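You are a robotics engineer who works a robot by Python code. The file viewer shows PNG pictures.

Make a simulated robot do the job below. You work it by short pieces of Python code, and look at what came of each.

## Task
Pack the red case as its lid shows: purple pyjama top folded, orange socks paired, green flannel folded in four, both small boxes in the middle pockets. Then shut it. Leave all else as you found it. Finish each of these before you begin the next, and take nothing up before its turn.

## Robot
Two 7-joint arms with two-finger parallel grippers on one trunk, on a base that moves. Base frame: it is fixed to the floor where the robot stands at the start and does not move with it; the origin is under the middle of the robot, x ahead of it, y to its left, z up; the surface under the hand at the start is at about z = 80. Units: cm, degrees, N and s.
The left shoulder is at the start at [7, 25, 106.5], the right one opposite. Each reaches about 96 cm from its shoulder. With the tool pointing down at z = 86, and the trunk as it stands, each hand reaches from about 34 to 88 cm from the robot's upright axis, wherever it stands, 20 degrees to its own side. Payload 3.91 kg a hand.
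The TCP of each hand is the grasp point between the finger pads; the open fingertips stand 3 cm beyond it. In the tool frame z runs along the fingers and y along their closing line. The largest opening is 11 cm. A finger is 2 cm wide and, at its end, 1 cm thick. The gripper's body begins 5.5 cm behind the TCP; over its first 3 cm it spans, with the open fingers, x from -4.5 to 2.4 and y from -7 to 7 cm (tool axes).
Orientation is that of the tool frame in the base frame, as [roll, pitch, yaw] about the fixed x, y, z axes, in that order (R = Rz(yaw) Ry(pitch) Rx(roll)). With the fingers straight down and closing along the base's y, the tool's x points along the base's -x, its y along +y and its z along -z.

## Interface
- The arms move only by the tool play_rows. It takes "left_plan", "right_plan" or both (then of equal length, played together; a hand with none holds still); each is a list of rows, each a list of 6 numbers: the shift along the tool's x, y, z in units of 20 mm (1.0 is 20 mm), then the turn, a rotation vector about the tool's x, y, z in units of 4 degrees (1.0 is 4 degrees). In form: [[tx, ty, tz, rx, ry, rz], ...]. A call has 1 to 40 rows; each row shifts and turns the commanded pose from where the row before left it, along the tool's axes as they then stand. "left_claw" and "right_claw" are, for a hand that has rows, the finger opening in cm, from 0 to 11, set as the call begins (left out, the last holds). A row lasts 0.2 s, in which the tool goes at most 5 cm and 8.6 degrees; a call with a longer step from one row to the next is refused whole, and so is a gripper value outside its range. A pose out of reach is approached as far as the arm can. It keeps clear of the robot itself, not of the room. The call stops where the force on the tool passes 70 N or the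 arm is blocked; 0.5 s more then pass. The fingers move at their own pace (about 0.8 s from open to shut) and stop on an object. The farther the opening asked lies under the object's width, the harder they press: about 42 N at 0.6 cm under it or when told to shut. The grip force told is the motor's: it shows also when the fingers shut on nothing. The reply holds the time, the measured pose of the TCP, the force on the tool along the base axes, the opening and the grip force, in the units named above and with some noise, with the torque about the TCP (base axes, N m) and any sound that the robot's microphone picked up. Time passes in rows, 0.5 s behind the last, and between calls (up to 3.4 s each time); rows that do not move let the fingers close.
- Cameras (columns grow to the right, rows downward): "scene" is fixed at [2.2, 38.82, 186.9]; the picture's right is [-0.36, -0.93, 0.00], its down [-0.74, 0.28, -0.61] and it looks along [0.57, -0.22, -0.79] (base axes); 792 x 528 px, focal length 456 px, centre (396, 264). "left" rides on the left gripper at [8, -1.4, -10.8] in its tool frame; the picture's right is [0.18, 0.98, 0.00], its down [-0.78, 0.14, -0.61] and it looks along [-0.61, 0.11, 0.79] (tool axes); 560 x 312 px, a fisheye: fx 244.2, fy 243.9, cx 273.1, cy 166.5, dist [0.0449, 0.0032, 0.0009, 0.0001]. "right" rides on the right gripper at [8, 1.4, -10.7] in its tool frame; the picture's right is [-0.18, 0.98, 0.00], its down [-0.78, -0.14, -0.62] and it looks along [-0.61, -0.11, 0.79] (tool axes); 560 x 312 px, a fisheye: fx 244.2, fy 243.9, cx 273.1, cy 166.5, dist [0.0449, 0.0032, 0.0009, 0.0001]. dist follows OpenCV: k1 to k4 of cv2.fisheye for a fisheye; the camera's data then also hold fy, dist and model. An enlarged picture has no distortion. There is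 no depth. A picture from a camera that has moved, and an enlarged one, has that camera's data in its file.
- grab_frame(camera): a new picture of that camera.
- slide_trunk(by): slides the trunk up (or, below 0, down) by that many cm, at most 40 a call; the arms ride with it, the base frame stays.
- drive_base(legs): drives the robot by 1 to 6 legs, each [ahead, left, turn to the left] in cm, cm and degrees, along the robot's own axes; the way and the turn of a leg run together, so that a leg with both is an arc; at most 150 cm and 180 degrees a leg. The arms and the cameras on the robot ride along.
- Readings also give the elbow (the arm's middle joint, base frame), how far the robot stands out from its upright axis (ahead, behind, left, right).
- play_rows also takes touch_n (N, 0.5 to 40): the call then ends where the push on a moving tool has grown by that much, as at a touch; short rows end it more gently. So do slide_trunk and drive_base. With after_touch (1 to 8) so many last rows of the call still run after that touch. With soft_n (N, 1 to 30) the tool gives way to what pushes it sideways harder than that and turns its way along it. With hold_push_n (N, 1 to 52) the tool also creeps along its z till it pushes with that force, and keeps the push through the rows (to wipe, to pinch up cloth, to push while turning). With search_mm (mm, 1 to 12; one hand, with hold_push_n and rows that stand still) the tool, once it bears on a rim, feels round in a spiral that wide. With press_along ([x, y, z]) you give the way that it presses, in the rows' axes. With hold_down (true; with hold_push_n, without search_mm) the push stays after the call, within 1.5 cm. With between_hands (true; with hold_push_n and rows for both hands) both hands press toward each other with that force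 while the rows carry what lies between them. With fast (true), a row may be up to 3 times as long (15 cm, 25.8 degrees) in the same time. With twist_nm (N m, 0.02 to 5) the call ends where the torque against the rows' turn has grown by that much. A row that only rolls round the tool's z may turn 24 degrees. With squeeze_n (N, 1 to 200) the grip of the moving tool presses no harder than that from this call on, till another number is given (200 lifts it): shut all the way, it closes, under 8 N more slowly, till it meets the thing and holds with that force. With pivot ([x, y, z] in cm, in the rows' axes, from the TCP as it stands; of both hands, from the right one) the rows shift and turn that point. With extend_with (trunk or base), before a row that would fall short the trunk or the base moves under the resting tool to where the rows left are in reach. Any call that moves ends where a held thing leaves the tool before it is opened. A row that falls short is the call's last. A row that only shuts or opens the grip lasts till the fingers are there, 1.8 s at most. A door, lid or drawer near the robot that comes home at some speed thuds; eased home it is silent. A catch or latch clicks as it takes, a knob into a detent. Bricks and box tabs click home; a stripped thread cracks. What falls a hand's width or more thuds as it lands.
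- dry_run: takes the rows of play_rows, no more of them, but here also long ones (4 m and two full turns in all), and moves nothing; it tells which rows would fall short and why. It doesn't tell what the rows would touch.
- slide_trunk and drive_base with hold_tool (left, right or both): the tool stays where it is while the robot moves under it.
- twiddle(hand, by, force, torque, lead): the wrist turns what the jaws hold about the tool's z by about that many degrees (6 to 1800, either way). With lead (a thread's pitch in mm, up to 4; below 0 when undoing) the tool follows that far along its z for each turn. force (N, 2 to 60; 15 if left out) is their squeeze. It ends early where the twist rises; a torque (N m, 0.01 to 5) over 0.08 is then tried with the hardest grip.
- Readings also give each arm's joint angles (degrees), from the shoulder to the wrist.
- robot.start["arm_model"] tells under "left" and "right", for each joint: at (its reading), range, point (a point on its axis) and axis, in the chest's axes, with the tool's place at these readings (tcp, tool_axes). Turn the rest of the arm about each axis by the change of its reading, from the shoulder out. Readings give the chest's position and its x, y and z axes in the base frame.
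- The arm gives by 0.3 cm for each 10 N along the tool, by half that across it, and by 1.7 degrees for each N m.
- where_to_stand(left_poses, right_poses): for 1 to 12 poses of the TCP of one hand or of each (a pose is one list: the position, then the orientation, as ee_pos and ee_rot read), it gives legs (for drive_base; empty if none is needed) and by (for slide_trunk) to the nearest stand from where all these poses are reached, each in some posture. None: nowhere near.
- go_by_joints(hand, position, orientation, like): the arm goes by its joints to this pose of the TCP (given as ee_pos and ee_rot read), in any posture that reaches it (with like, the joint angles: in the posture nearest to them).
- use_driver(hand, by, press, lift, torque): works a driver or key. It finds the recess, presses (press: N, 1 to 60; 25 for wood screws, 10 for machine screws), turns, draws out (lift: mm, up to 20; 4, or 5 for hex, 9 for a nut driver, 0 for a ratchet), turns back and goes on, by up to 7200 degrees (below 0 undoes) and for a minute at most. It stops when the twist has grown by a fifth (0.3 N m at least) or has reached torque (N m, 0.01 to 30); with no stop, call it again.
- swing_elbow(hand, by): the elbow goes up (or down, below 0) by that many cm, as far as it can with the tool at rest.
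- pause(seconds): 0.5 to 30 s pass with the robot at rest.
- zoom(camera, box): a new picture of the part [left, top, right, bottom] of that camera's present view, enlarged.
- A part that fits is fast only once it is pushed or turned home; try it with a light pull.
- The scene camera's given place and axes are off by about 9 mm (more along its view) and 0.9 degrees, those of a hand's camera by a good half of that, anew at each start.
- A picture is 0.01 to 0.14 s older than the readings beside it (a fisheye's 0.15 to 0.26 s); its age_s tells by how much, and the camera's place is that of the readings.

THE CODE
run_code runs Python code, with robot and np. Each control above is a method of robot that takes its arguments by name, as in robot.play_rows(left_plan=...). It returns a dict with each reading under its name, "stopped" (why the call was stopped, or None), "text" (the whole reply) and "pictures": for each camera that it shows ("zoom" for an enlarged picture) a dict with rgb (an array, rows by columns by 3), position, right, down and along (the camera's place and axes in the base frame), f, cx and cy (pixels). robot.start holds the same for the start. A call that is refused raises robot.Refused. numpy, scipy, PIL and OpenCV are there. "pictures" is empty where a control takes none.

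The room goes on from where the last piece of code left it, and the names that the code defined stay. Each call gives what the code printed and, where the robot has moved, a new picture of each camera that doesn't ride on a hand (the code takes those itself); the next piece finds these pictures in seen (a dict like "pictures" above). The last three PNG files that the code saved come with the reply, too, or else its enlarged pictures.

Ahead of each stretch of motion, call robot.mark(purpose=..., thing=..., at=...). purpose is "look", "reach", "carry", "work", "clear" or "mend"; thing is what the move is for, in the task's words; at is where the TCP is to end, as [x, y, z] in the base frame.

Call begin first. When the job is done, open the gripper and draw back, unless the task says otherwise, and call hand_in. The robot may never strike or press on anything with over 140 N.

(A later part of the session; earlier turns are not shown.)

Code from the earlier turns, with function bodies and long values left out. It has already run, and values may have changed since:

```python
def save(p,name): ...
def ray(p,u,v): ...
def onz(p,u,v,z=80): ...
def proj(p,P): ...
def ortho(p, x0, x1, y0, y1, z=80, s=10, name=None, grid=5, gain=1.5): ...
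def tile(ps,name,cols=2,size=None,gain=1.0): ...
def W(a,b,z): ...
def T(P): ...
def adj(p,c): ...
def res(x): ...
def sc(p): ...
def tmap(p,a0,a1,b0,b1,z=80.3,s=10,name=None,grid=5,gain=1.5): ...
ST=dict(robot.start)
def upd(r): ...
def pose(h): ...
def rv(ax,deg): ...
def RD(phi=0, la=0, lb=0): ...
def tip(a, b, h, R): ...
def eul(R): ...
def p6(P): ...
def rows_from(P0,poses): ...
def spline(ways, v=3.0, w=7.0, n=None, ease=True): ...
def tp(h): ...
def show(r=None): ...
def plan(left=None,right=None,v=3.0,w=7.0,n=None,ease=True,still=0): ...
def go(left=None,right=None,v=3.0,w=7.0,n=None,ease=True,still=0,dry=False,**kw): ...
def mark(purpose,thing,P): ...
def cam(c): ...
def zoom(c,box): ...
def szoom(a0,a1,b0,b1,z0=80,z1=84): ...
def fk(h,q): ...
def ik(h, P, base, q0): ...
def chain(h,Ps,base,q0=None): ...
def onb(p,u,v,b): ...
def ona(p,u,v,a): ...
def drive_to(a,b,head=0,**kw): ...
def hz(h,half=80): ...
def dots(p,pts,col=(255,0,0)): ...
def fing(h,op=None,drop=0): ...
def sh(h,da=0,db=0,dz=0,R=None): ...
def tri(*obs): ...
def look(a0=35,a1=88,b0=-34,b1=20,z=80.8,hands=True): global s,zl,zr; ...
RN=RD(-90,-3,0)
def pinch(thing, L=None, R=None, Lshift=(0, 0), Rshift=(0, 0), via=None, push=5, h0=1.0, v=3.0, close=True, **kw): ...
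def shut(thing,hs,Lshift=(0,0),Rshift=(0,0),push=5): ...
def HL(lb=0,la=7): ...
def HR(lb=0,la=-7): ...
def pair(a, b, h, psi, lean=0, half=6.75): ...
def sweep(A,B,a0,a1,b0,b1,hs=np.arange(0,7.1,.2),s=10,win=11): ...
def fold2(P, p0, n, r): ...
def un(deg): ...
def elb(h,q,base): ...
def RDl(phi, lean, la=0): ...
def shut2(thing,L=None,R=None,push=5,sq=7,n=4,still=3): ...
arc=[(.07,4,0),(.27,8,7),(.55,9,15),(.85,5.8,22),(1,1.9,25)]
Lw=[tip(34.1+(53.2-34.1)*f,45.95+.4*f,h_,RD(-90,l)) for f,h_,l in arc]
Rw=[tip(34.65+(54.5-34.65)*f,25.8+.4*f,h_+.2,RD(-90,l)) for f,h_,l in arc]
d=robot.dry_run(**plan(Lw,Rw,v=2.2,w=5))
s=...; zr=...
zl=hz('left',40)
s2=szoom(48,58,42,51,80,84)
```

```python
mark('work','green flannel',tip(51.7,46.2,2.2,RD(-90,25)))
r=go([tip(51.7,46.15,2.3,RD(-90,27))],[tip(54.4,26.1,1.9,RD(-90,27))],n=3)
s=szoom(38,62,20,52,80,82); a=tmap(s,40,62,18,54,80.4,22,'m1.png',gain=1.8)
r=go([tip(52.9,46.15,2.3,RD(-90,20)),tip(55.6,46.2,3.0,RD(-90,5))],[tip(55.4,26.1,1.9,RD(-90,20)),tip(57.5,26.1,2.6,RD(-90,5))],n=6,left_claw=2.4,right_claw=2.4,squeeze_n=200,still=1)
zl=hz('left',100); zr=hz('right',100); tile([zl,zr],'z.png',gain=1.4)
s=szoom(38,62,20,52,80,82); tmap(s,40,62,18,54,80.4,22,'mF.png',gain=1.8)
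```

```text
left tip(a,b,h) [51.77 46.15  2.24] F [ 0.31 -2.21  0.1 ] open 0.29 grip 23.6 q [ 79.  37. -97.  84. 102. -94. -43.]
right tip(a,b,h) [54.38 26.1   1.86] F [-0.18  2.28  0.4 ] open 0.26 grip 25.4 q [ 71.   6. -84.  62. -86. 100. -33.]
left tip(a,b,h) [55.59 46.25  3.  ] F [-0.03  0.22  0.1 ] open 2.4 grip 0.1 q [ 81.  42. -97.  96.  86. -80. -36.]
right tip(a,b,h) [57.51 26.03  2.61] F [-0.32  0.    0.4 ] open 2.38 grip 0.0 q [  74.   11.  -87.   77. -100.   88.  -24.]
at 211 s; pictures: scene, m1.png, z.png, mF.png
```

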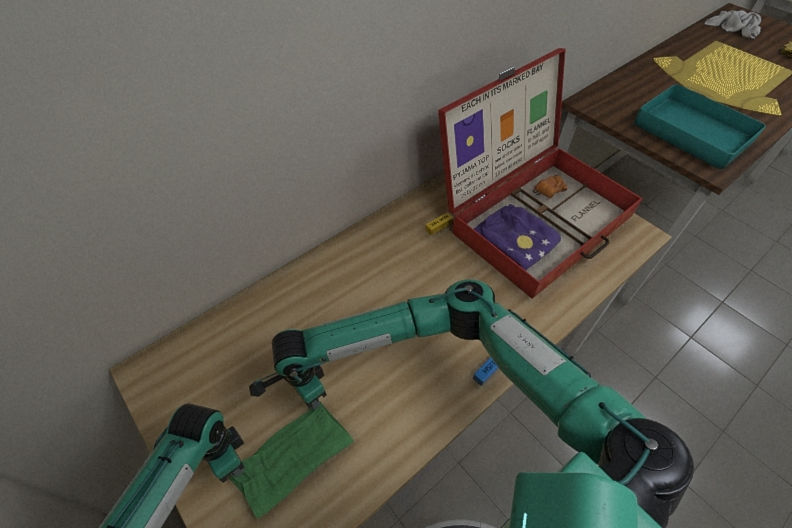

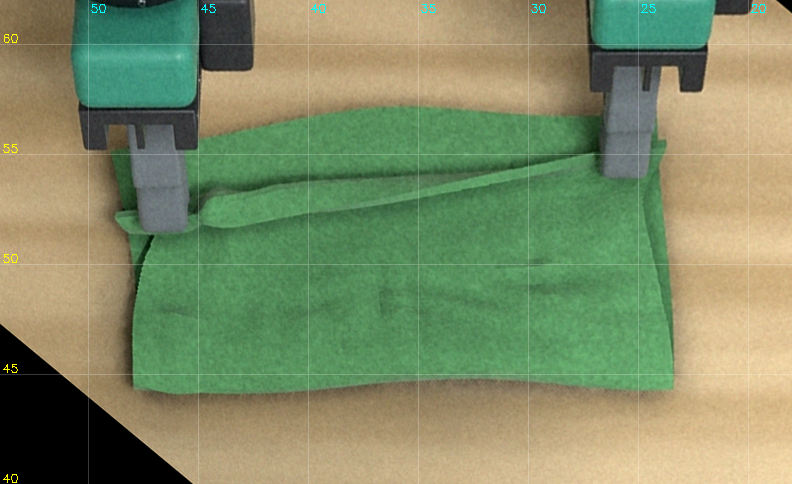

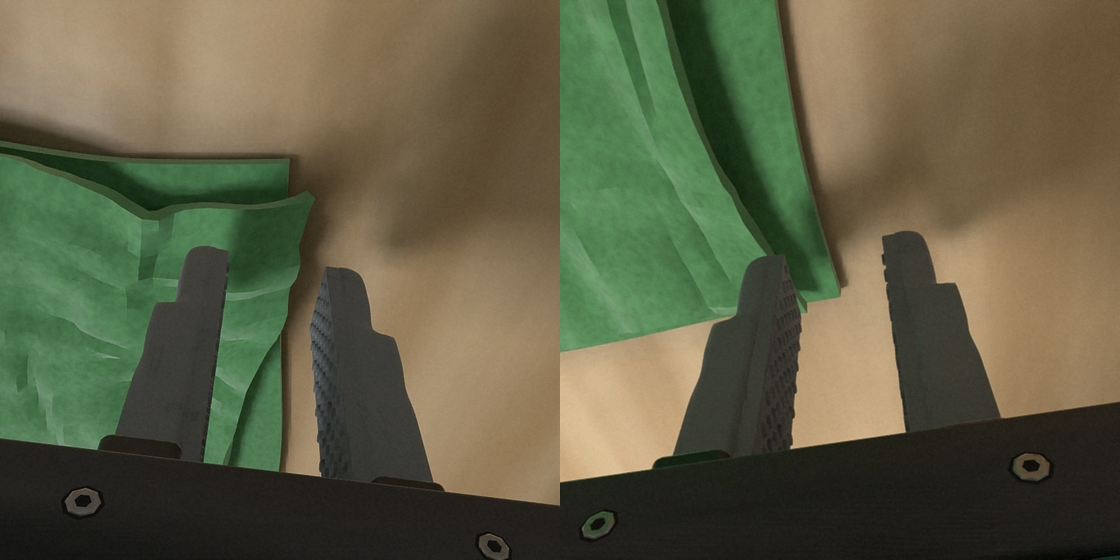

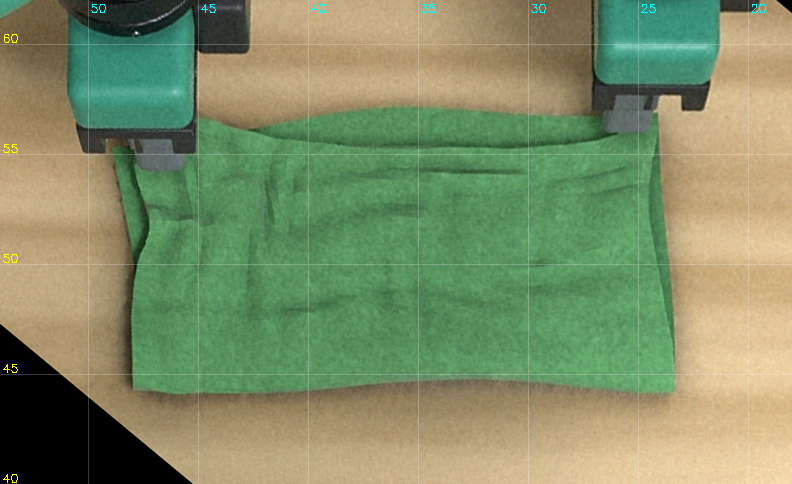

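```python
CL4=RDl(0,4)
mark('reach','green flannel',tip(50,47,0,CL4))
Lw=[tip(54.5,47,5.5,RDl(-70,0)),tip(50,47,3.8,CL4)]; Rw=[tip(57,23,7,RD(-90)),tip(55,9,11,RD(-90))]
r=go(Lw,Rw,v=2.5,w=8,left_claw=3.7,right_claw=4.5,still=1)
zl=hz('left',110); tile([dots(zl,fing('left',drop=3.6))],'z.png',cols=1,gain=1.4)
s=szoom(38,62,20,52,80,82); tmap(s,40,62,18,54,80.4,22,'mF.png',gain=1.8)
```

```text
left tip(a,b,h) [49.96 46.96  3.79] F [-0.16  0.16  0.2 ] open 3.7 grip 0.1 q [ 79.  52. -95. 110.  80. -77.  60.]
right tip(a,b,h) [55.    8.96 11.05] F [-0.06  0.13  0.2 ] open 4.47 grip 0.1 q [ 80.  37. -84. 102. -98.  92. -26.]
at 215 s; pictures: scene, z.png, mF.png
```

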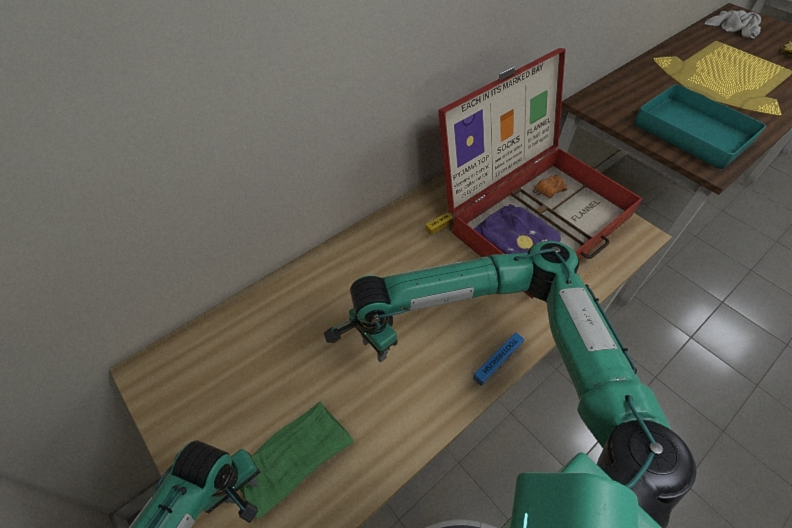

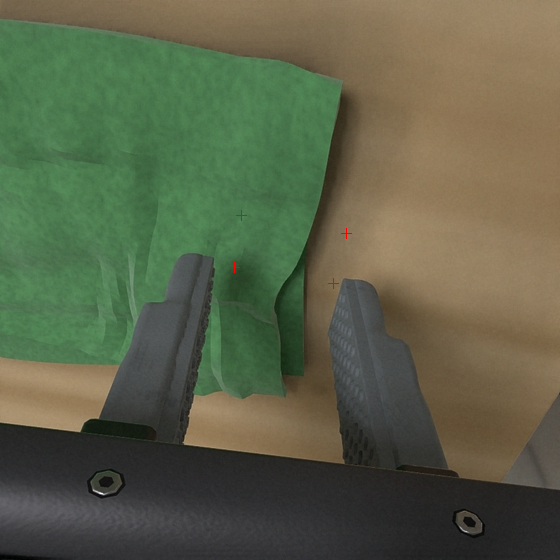

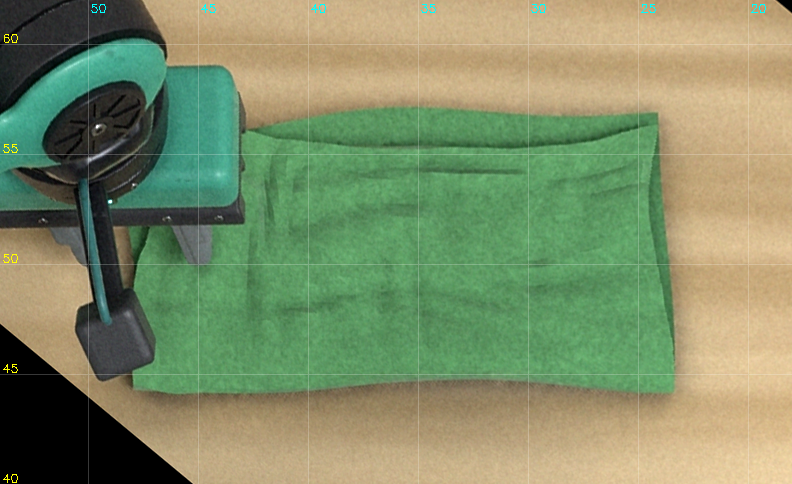

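```python
r=pinch('green flannel',L=(50,46.9,CL4),h0=.7,close=False,push=5)
mark('work','green flannel',pose('left'))
r=upd(robot.play_rows(left_plan=[[0.]*6]*5,hold_push_n=4,squeeze_n=25,left_claw=0)); show(r)
zl=hz('left',110); tile([zl],'z.png',cols=1,gain=1.4)
s=szoom(38,62,20,52,80,82); tmap(s,40,62,18,54,80.4,22,'mF.png',gain=1.8)
```

```text
left tip(a,b,h) [50.04 46.95  0.73] F [-0.16 -0.16  0.5 ] open 3.7 grip 0.2 q [ 76.  51. -96. 109.  78. -74.  60.]
right tip(a,b,h) [55.    8.95 11.06] F [-0.16  0.16  0.5 ] open 4.47 grip 0.1 q [ 80.  37. -84. 102. -98.  92. -26.]
left tip(a,b,h) [50.04 46.84  0.39] F [-0.25  1.46  4.5 ] open 3.67 grip 0.2 q [ 75.  51. -96. 108.  77. -73.  60.]
right tip(a,b,h) [54.98  8.96 11.07] F [-0.03 -0.09  0.4 ] open 4.47 grip 0.1 q [ 80.  37. -84. 102. -98.  92. -26.]
left tip(a,b,h) [50.12 46.86  0.93] F [ 0.76 -0.57  5.4 ] open 0.51 grip 26.2 q [ 76.  51. -95. 109.  78. -74.  59.]
right tip(a,b,h) [54.99  8.93 11.07] F [-0.09  0.03  0.5 ] open 4.47 grip 0.0 q [ 80.  37. -84. 102. -98.  92. -26.]
at 220 s; pictures: scene, z.png, mF.png
```

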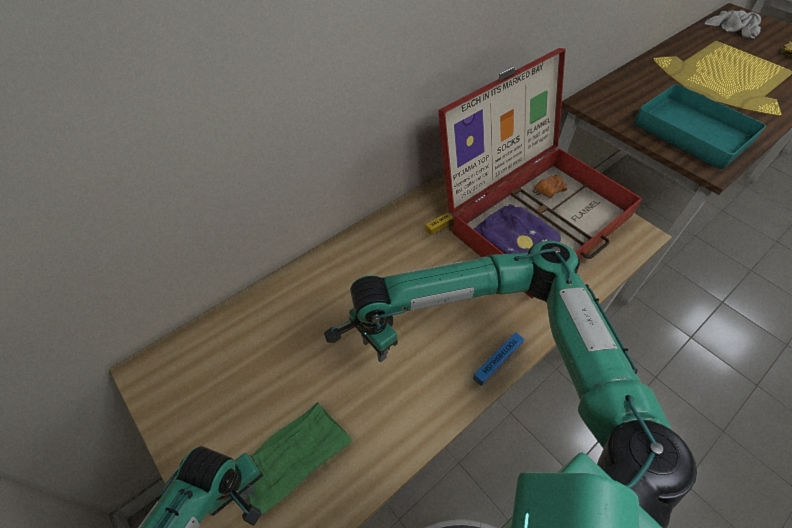

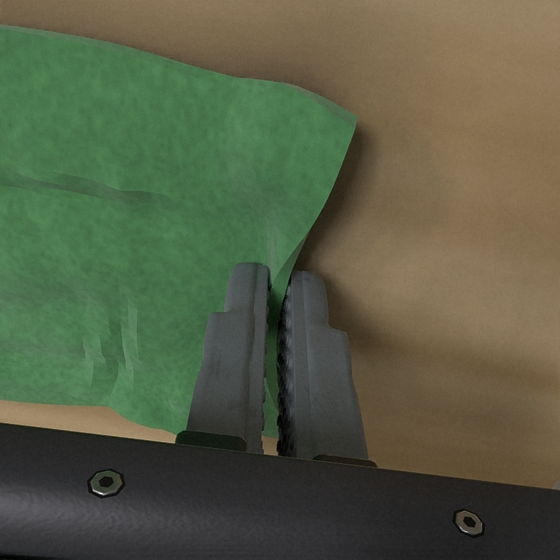

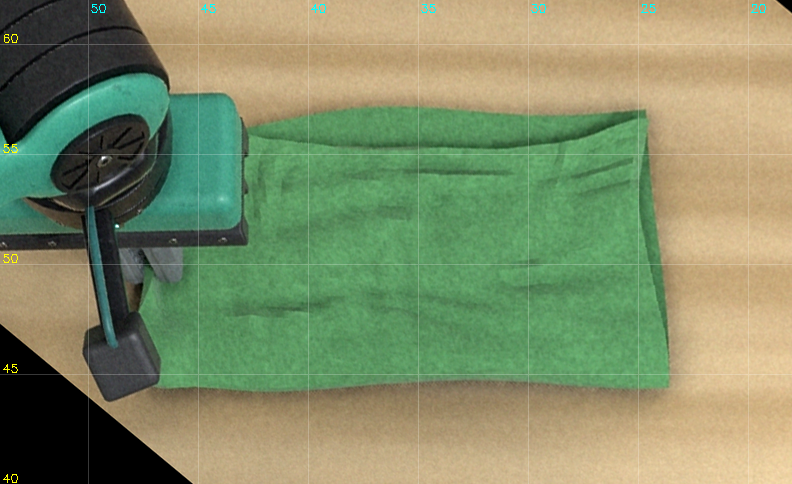

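```python
arc=[(.07,4.5,2),(.27,8.7,-5),(.55,9.8,-14),(.85,6.5,-23),(1,2.6,-28)]
Lw=[tip(50.1+.2*f,46.9+(26.2-46.9)*f,h_,RDl(0,l)) for f,h_,l in arc]
Rw=[tip(55,9-6*f,11+f,RD(-90)) for f,_,_ in arc]
d=robot.dry_run(**plan(Lw,Rw,v=2.2,w=5)); print(d['text'])
if 'every row' in d['text']:
    mark('work','green flannel',Lw[-1])
    r=go(Lw,Rw,v=2.2,w=5,still=1)
    zl=hz('left',110); tile([zl],'z.png',cols=1,gain=1.4)
    s=szoom(40,62,18,44,80,84); tmap(s,40,62,16,44,80.7,28,'mF.png',gain=1.8)
```

```text
every row is in reach
left tip(a,b,h) [50.33 26.18  2.37] F [-0.09  0.35  0.4 ] open 0.33 grip 24.2 q [  81.    6. -104.   86.   78. -103.   83.]
right tip(a,b,h) [54.96  3.08 12.03] F [-0.16  0.16  0.4 ] open 4.47 grip 0.0 q [ 80.  44. -83. 104. -98.  92. -31.]
at 225 s; pictures: scene, z.png, mF.png
```

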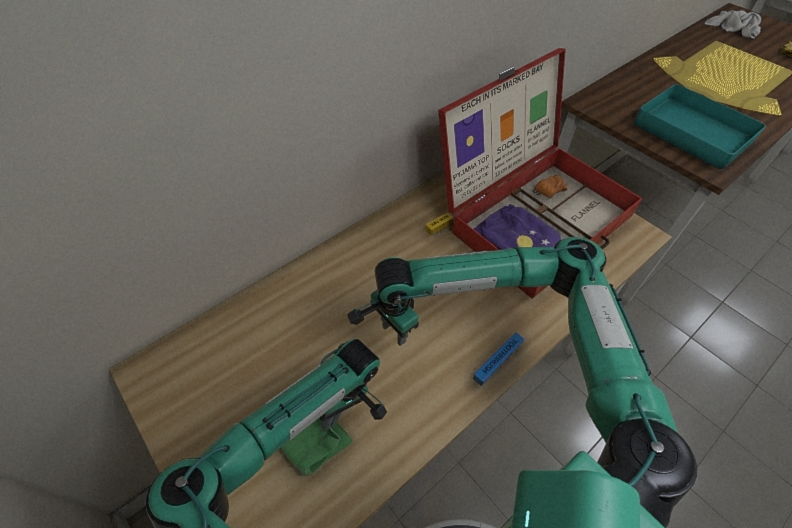

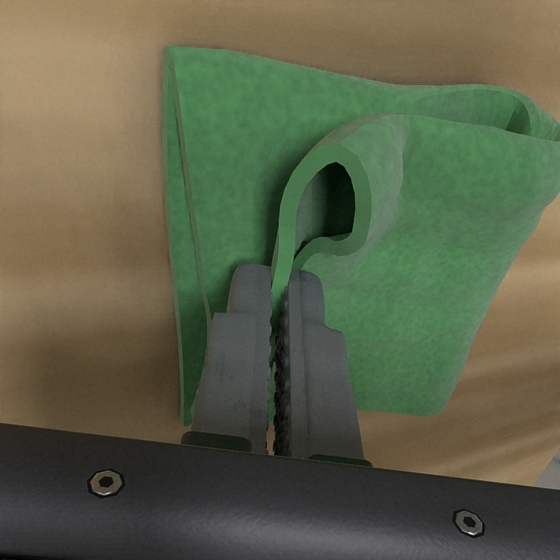

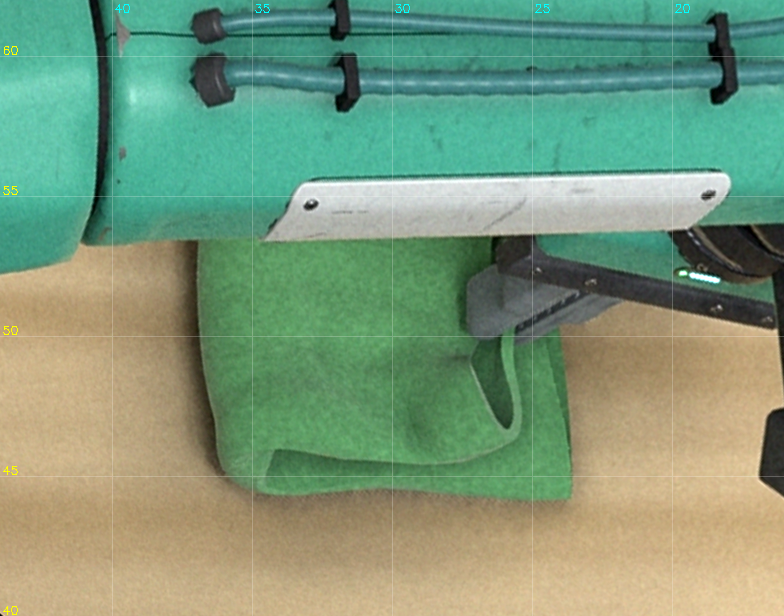

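```python
mark('work','green flannel',tip(50.1,24.6,2,RDl(0,-30)))
r=go([tip(50.1,24.6,2.3,RDl(0,-31))],n=3)
r=go([tip(50.1,23.4,2.4,RDl(0,-22)),tip(50.1,21.3,3.2,RDl(0,-6))],n=6,left_claw=2.6,squeeze_n=200,still=1)
zl=hz('left',120); tile([zl],'z.png',cols=1,gain=1.4)
s=szoom(40,62,18,44,80,84); tmap(s,40,62,16,44,80.7,28,'mF.png',gain=1.8)
```

```text
left tip(a,b,h) [50.02 24.66  2.27] F [-0.09  0.35  0.3 ] open 0.33 grip 23.6 q [  84.    2. -108.   83.   82. -102.   84.]
right tip(a,b,h) [55.    3.05 11.99] F [-0.19  0.06  0.4 ] open 4.47 grip 0.1 q [ 80.  44. -83. 103. -98.  92. -31.]
left tip(a,b,h) [50.21 21.29  3.26] F [-0.25  0.19 -0.1 ] open 2.64 grip 0.1 q [ 82.  12. -99.  93.  80. -86.  83.]
right tip(a,b,h) [54.98  3.05 11.96] F [-0.44  0.57  0.1 ] open 4.47 grip 0.1 q [ 80.  44. -83. 103. -97.  92. -31.]
at 227 s; pictures: scene, z.png, mF.png
```

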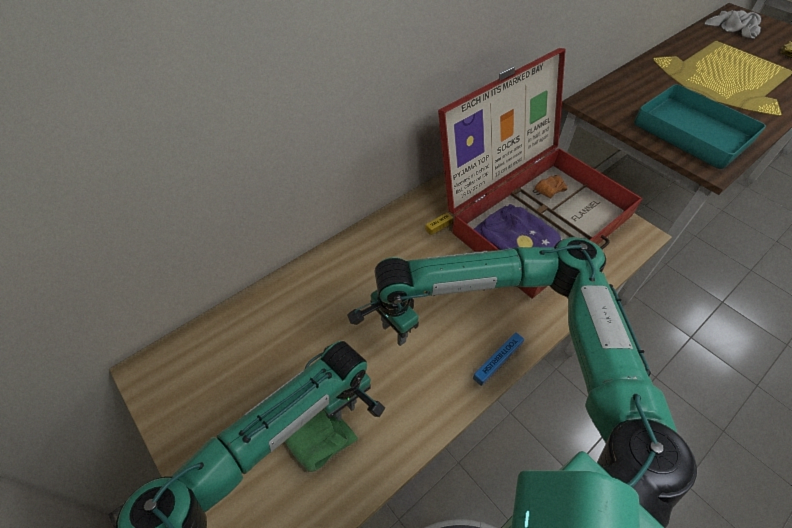

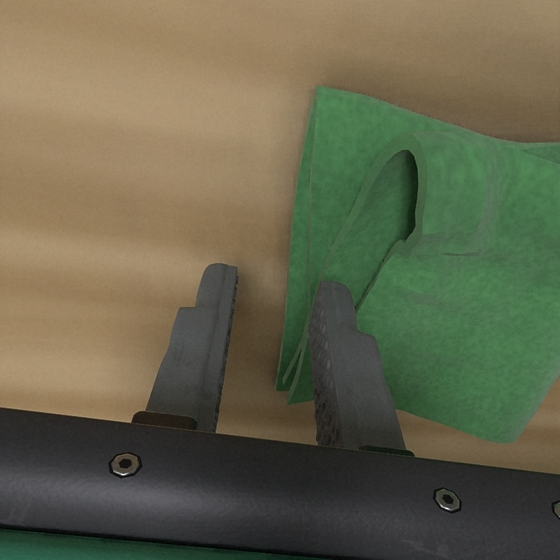

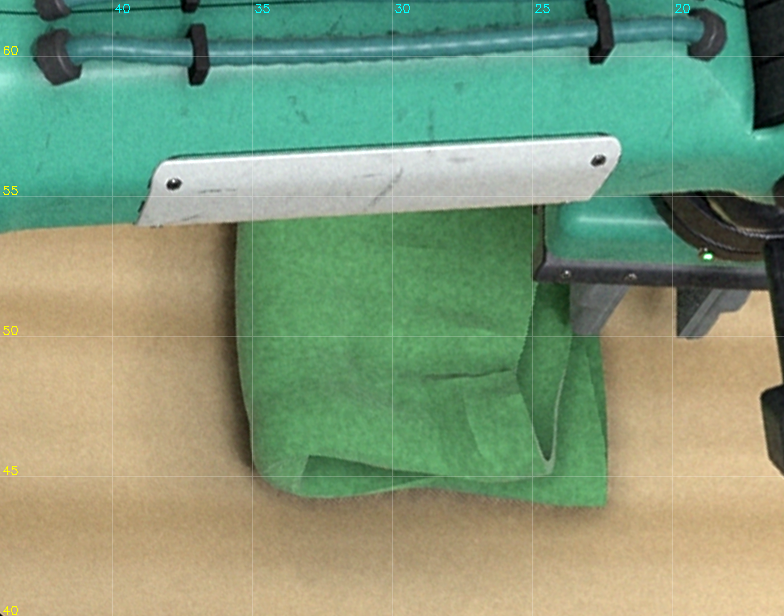

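```python
zl=zoom('left',[250,60,400,230]); tile([zl],'z.png',cols=1,gain=1.5)
s=szoom(42,58,20,37,80,84); tile([s],'s.png',cols=1,gain=1.7)
zq=zoom('right',[330,0,560,200]); tile([zq],'q.png',cols=1,gain=1.5)
```

```text
at 227 s; pictures: z.png, s.png, q.png
```

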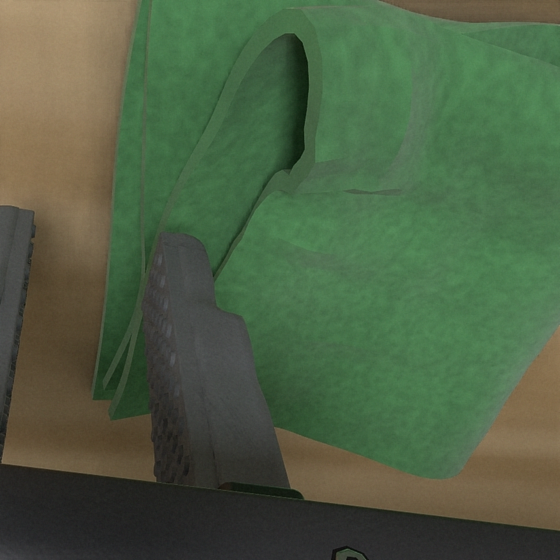

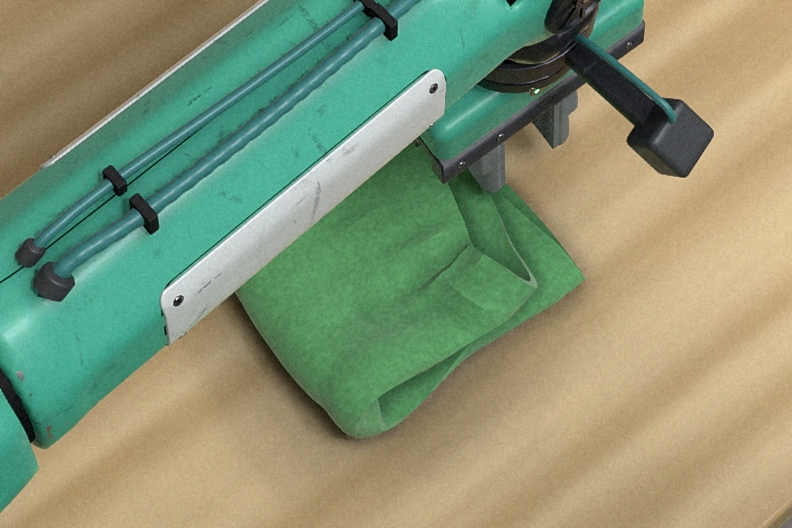

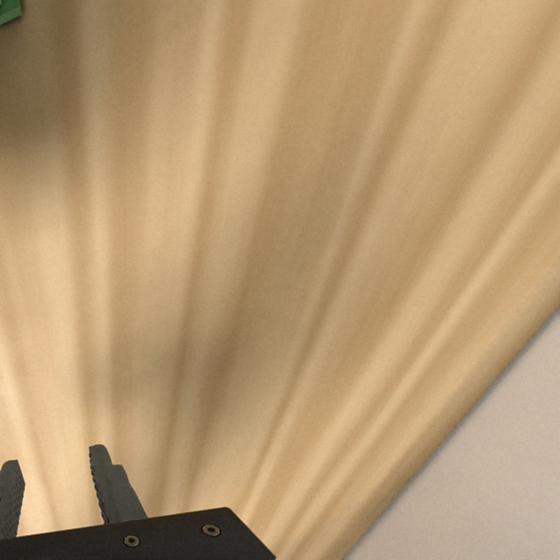

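```python
FR=RDl(0,9)
Lw=[tip(50,23,8,RDl(0,-4)),tip(50,40,13,RDl(-10,0)),tip(48,54,15,RDl(-20,0)),tip(47,57,15,RDl(-20,0))]
Rw=[tip(55,3,12,RD(-85)),tip(53,13,11.5,RDl(-55,2)),tip(51,28,8.5,RDl(-20,6)),tip(50,34.1,5,FR)]
d=robot.dry_run(**plan(Lw,Rw,v=3.2,w=8)); print(d['text'])
if 'every row' in d['text']:
    mark('reach','green flannel',tip(50,34.1,0,FR))
    r=go(Lw,Rw,v=3.2,w=8,right_claw=4.8,still=1)
    zr=hz('right',130); tile([dots(zr,fing('right',drop=4.5))],'z.png',cols=1,gain=1.4)
    tmap(zr,40,62,18,42,81,28,'mF.png',gain=1.5)
```

```text
every row is in reach
left tip(a,b,h) [46.82 56.99 14.97] F [-0.06  0.44  0.3 ] open 2.64 grip 0.0 q [ 90.  66. -92. 118.  89. -88.  32.]
right tip(a,b,h) [50.13 34.19  5.14] F [0.   0.32 0.4 ] open 4.77 grip 0.0 q [  80.   -1.  -94.   81. -101.   93.  -97.]
at 232 s; pictures: scene, z.png, mF.png
```

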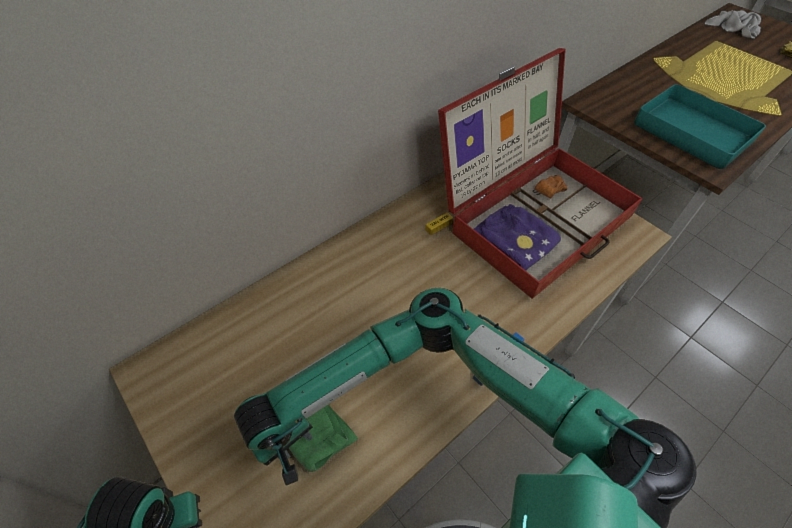

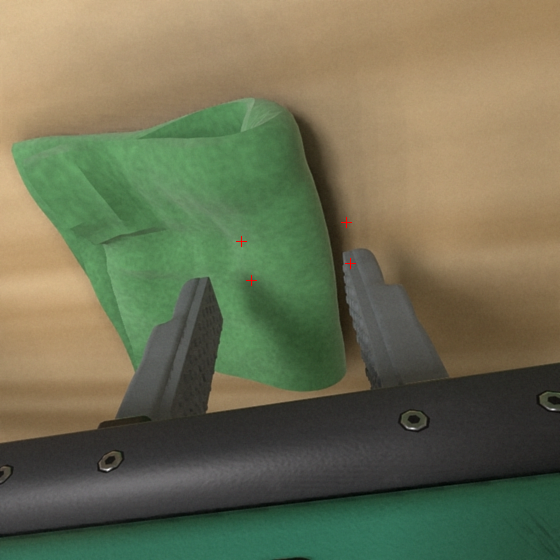

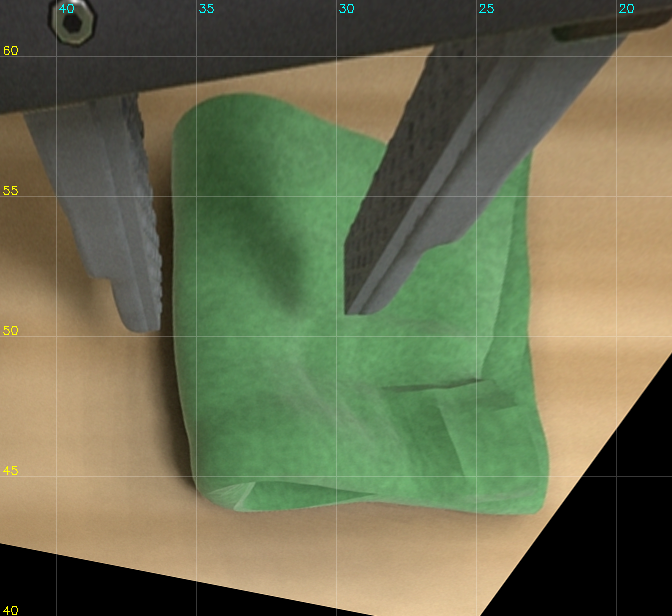

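```python
r=pinch('green flannel',R=(50.3,34.5,FR),h0=1.1,close=False,push=5,v=2.2)
mark('work','green flannel',sh('right',0,-1.2))
r=go(right=[sh('right',0,-1.2,0,RDl(0,13))],n=2,still=4,hold_push_n=4,squeeze_n=25,right_claw=0)
zr=hz('right',130); s=szoom(42,58,20,37,80,84); tile([zr,s],'z.png',gain=1.5)
```

```text
left tip(a,b,h) [46.8  57.02 14.96] F [-0.13  0.25  0.1 ] open 2.64 grip 0.1 q [ 90.  66. -92. 118.  89. -88.  32.]
right tip(a,b,h) [50.25 34.49  1.19] F [ 1.14 -0.38  4.6 ] open 4.77 grip 0.1 q [  77.   -2.  -97.   78. -103.   90.  -98.]
left tip(a,b,h) [46.79 57.02 14.95] F [-0.25  0.19  0.2 ] open 2.64 grip 0.0 q [ 90.  66. -92. 118.  89. -88.  32.]
right tip(a,b,h) [50.28 34.5   1.16] F [-0.38 -0.82  4.4 ] open 4.77 grip 0.5 q [  77.   -2.  -97.   78. -103.   90.  -98.]
left tip(a,b,h) [46.78 57.03 14.99] F [-0.22  0.29  0.1 ] open 2.64 grip 0.0 q [ 90.  66. -92. 118.  89. -88.  32.]
right tip(a,b,h) [50.27 33.4   1.4 ] F [0.13 1.01 5.6 ] open 1.32 grip 14.9 q [  78.   -2.  -98.   78. -103.   93.  -98.]
at 236 s; pictures: scene, z.png
```

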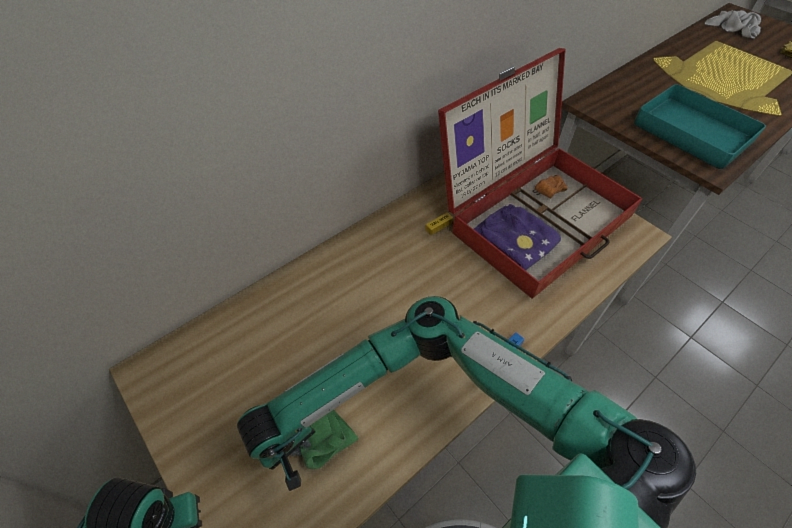

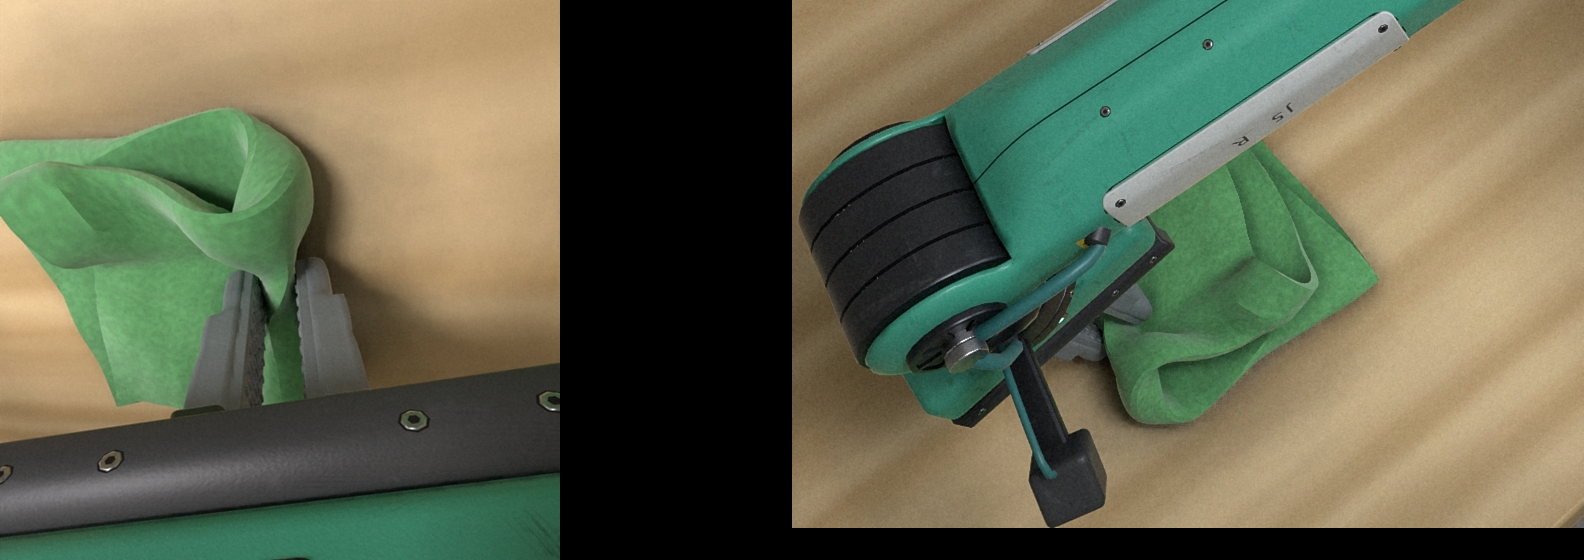

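```python
mark('carry','green flannel',tip(53.3,-74,2,RDl(0,5)))
Rw=[tip(50.3,31,7,RDl(0,10)),tip(50,23,16,RDl(0,4)),tip(48.5,-1,23.5,RDl(0,0))]
Lw=[tip(47,56,15,RDl(-25,0)),tip(48,54,15,RDl(-35,0)),tip(50,50,15,RDl(-60,0))]
r=go(Lw,Rw,v=2.8,still=1)
zr=hz('right',130); s=szoom(40,58,-10,8,88,106); tile([zr,s],'z.png',gain=1.5)
if ST['right_opening']>.4 and not r.get('stopped'):
    r=drive_to(1.5,-54.5); show(r); print(T(np.r_[ST['robot x, y, heading'][:2],0]),ST['robot x, y, heading'])
    zr=hz('right',140); s=szoom(42,66,-90,-66,80,106); tile([zr,s],'z2.png',gain=1.6)
```

```text
left tip(a,b,h) [49.98 50.01 14.89] F [-0.06  0.13  0.2 ] open 2.64 grip 0.0 q [ 90.  55. -92. 113.  89. -88.  -2.]
right tip(a,b,h) [48.66 -1.11 23.14] F [-0.51  0.06 -0.3 ] open 1.08 grip 23.7 q [  89.   54.  -78.  115.  -85.  100. -118.]
left tip(a,b,h) [ 54.55 -27.6   14.89] F [-0.19  0.06  0.2 ] open 2.64 grip 0.1 q [ 90.  55. -92. 113.  89. -88.  -2.]
right tip(a,b,h) [ 53.28 -78.7   23.11] F [-0.32  0.    0.2 ] open 1.08 grip 23.0 q [  89.   54.  -78.  115.  -85.  100. -118.]
[  1.24 -53.85   0.  ] [18.35, -50.64, 19.0]
at 246 s; pictures: scene, z.png, z2.png
```

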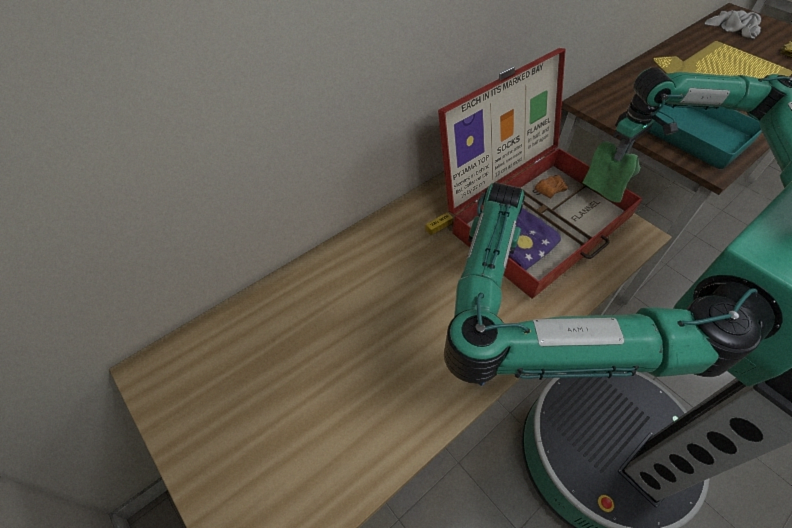

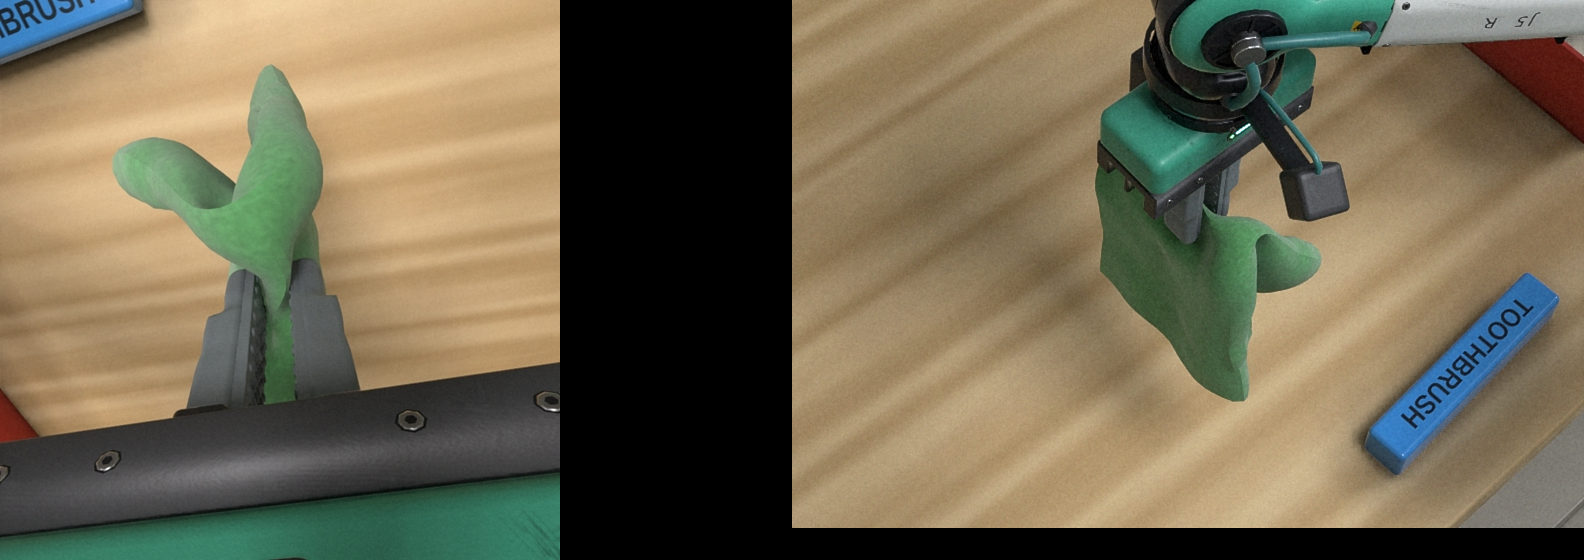

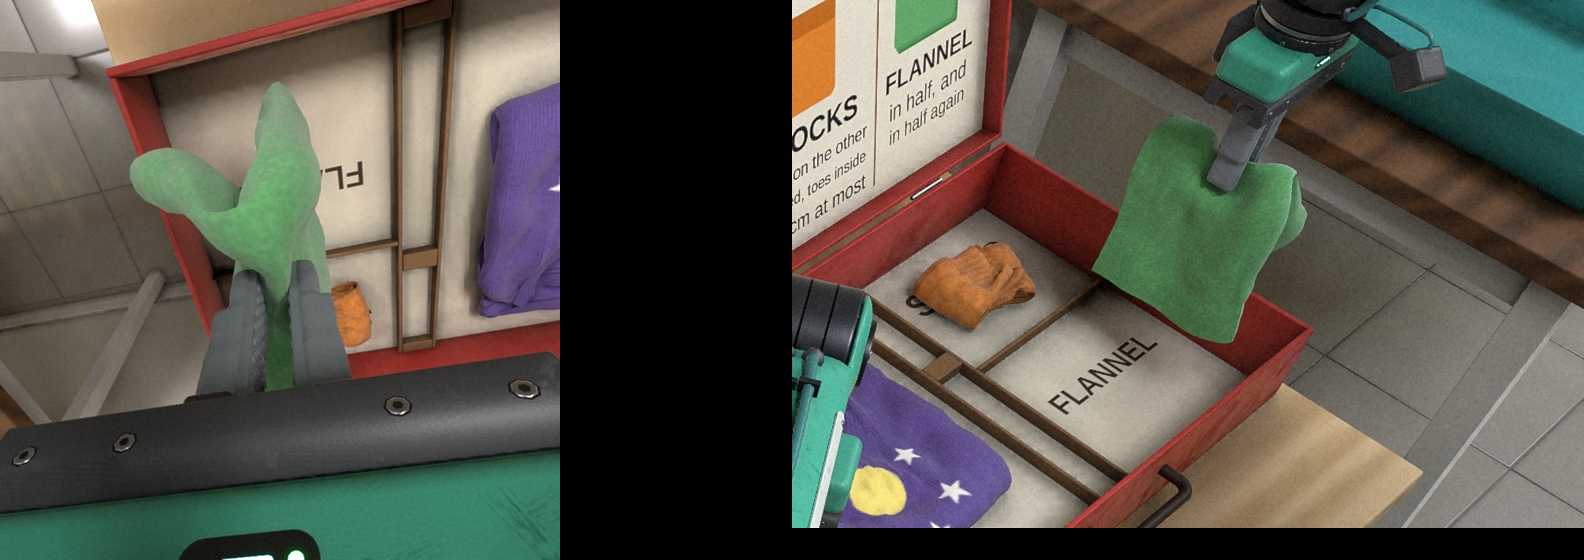

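```python
print(tri((zr,278,83),(s,1230-792,342)))
Rw=[tip(53,-82.8,14.5,RDl(0,0)),tip(53,-82,11.3,RDl(0,2)),tip(53,-78.5,8.8,RDl(0,6)),tip(53,-75,5,RDl(0,9)),tip(53,-73.5,2.2,RDl(0,10))]
d=robot.dry_run(**plan(right=Rw,v=2,w=5)); print(d['text'])
if 'every row' in d['text']:
    mark('carry','green flannel',Rw[-1])
    r=go(right=Rw,v=2,w=5,still=1)
    zr=hz('right',130); s=szoom(44,63,-88,-68,80,88); tile([zr,s],'z.png',gain=1.6)
```

```text
[ 46.45 -77.44  10.29   0.06]
every row is in reach
left tip(a,b,h) [ 54.55 -27.64  14.91] F [-0.19  0.06  0.1 ] open 2.64 grip 0.0 q [ 90.  55. -92. 113.  89. -89.  -2.]
right tip(a,b,h) [ 53.   -73.52   2.28] F [0.54 0.03 2.5 ] open 1.06 grip 22.3 q [  74.   41.  -92.  111. -110.   92. -109.]
at 253 s; pictures: scene, z.png
```

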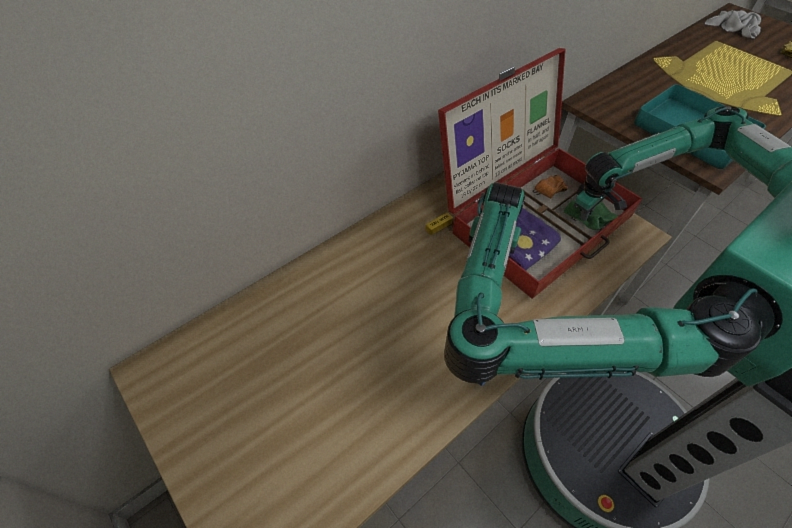

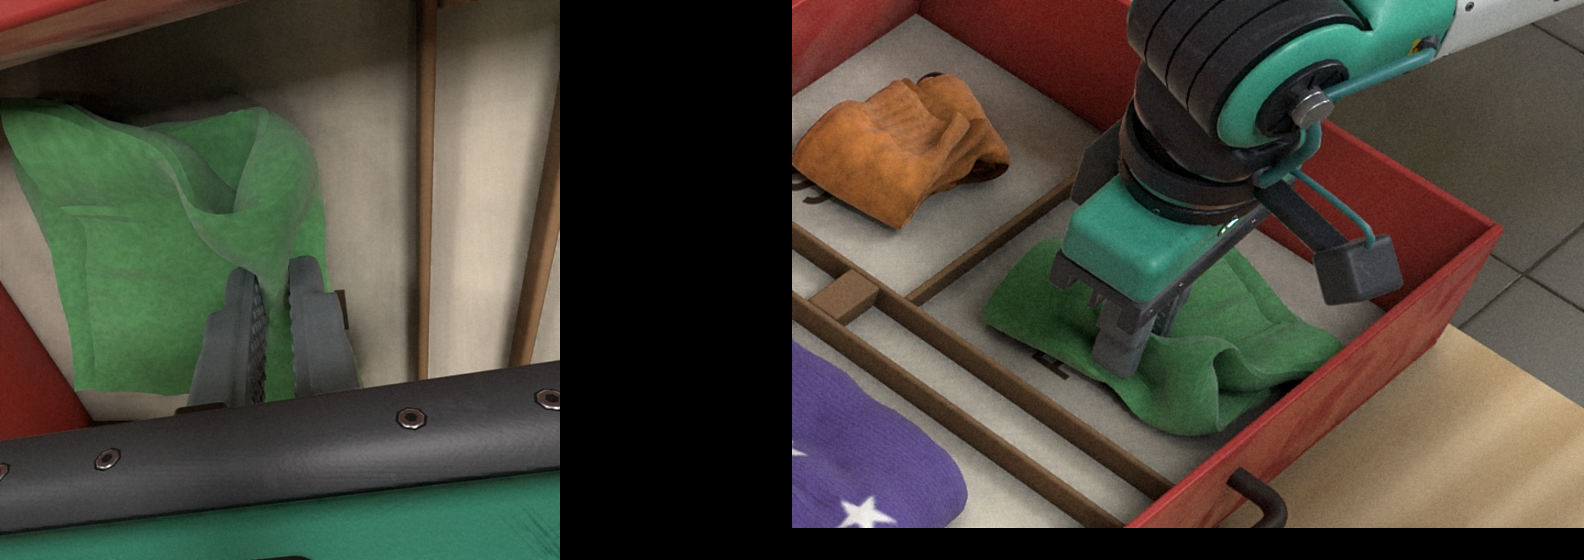

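```python
mark('clear','green flannel',tip(53,-76,10,RD(0)))
r=go(right=[sh('right',0,0,.3),sh('right',0,0,1.2),tip(53.5,-76,10,RD(0))],n=9,right_claw=4.0,squeeze_n=200,still=1)
zr=hz('right',110); s=szoom(44,63,-88,-68,80,86); tile([zr,s],'z.png',gain=1.6)
tmap(zr,42,66,-90,-66,81.5,28,'mF.png',gain=1.6)
```

```text
left tip(a,b,h) [ 54.55 -27.65  14.92] F [-0.03  0.22  0.  ] open 2.64 grip 0.0 q [ 90.  55. -92. 113.  89. -89.  -2.]
right tip(a,b,h) [ 53.5  -76.     9.89] F [0.06 0.19 0.5 ] open 3.96 grip 0.1 q [  77.   50.  -84.  114.  -99.   90. -116.]
at 256 s; pictures: scene, z.png, mF.png
```

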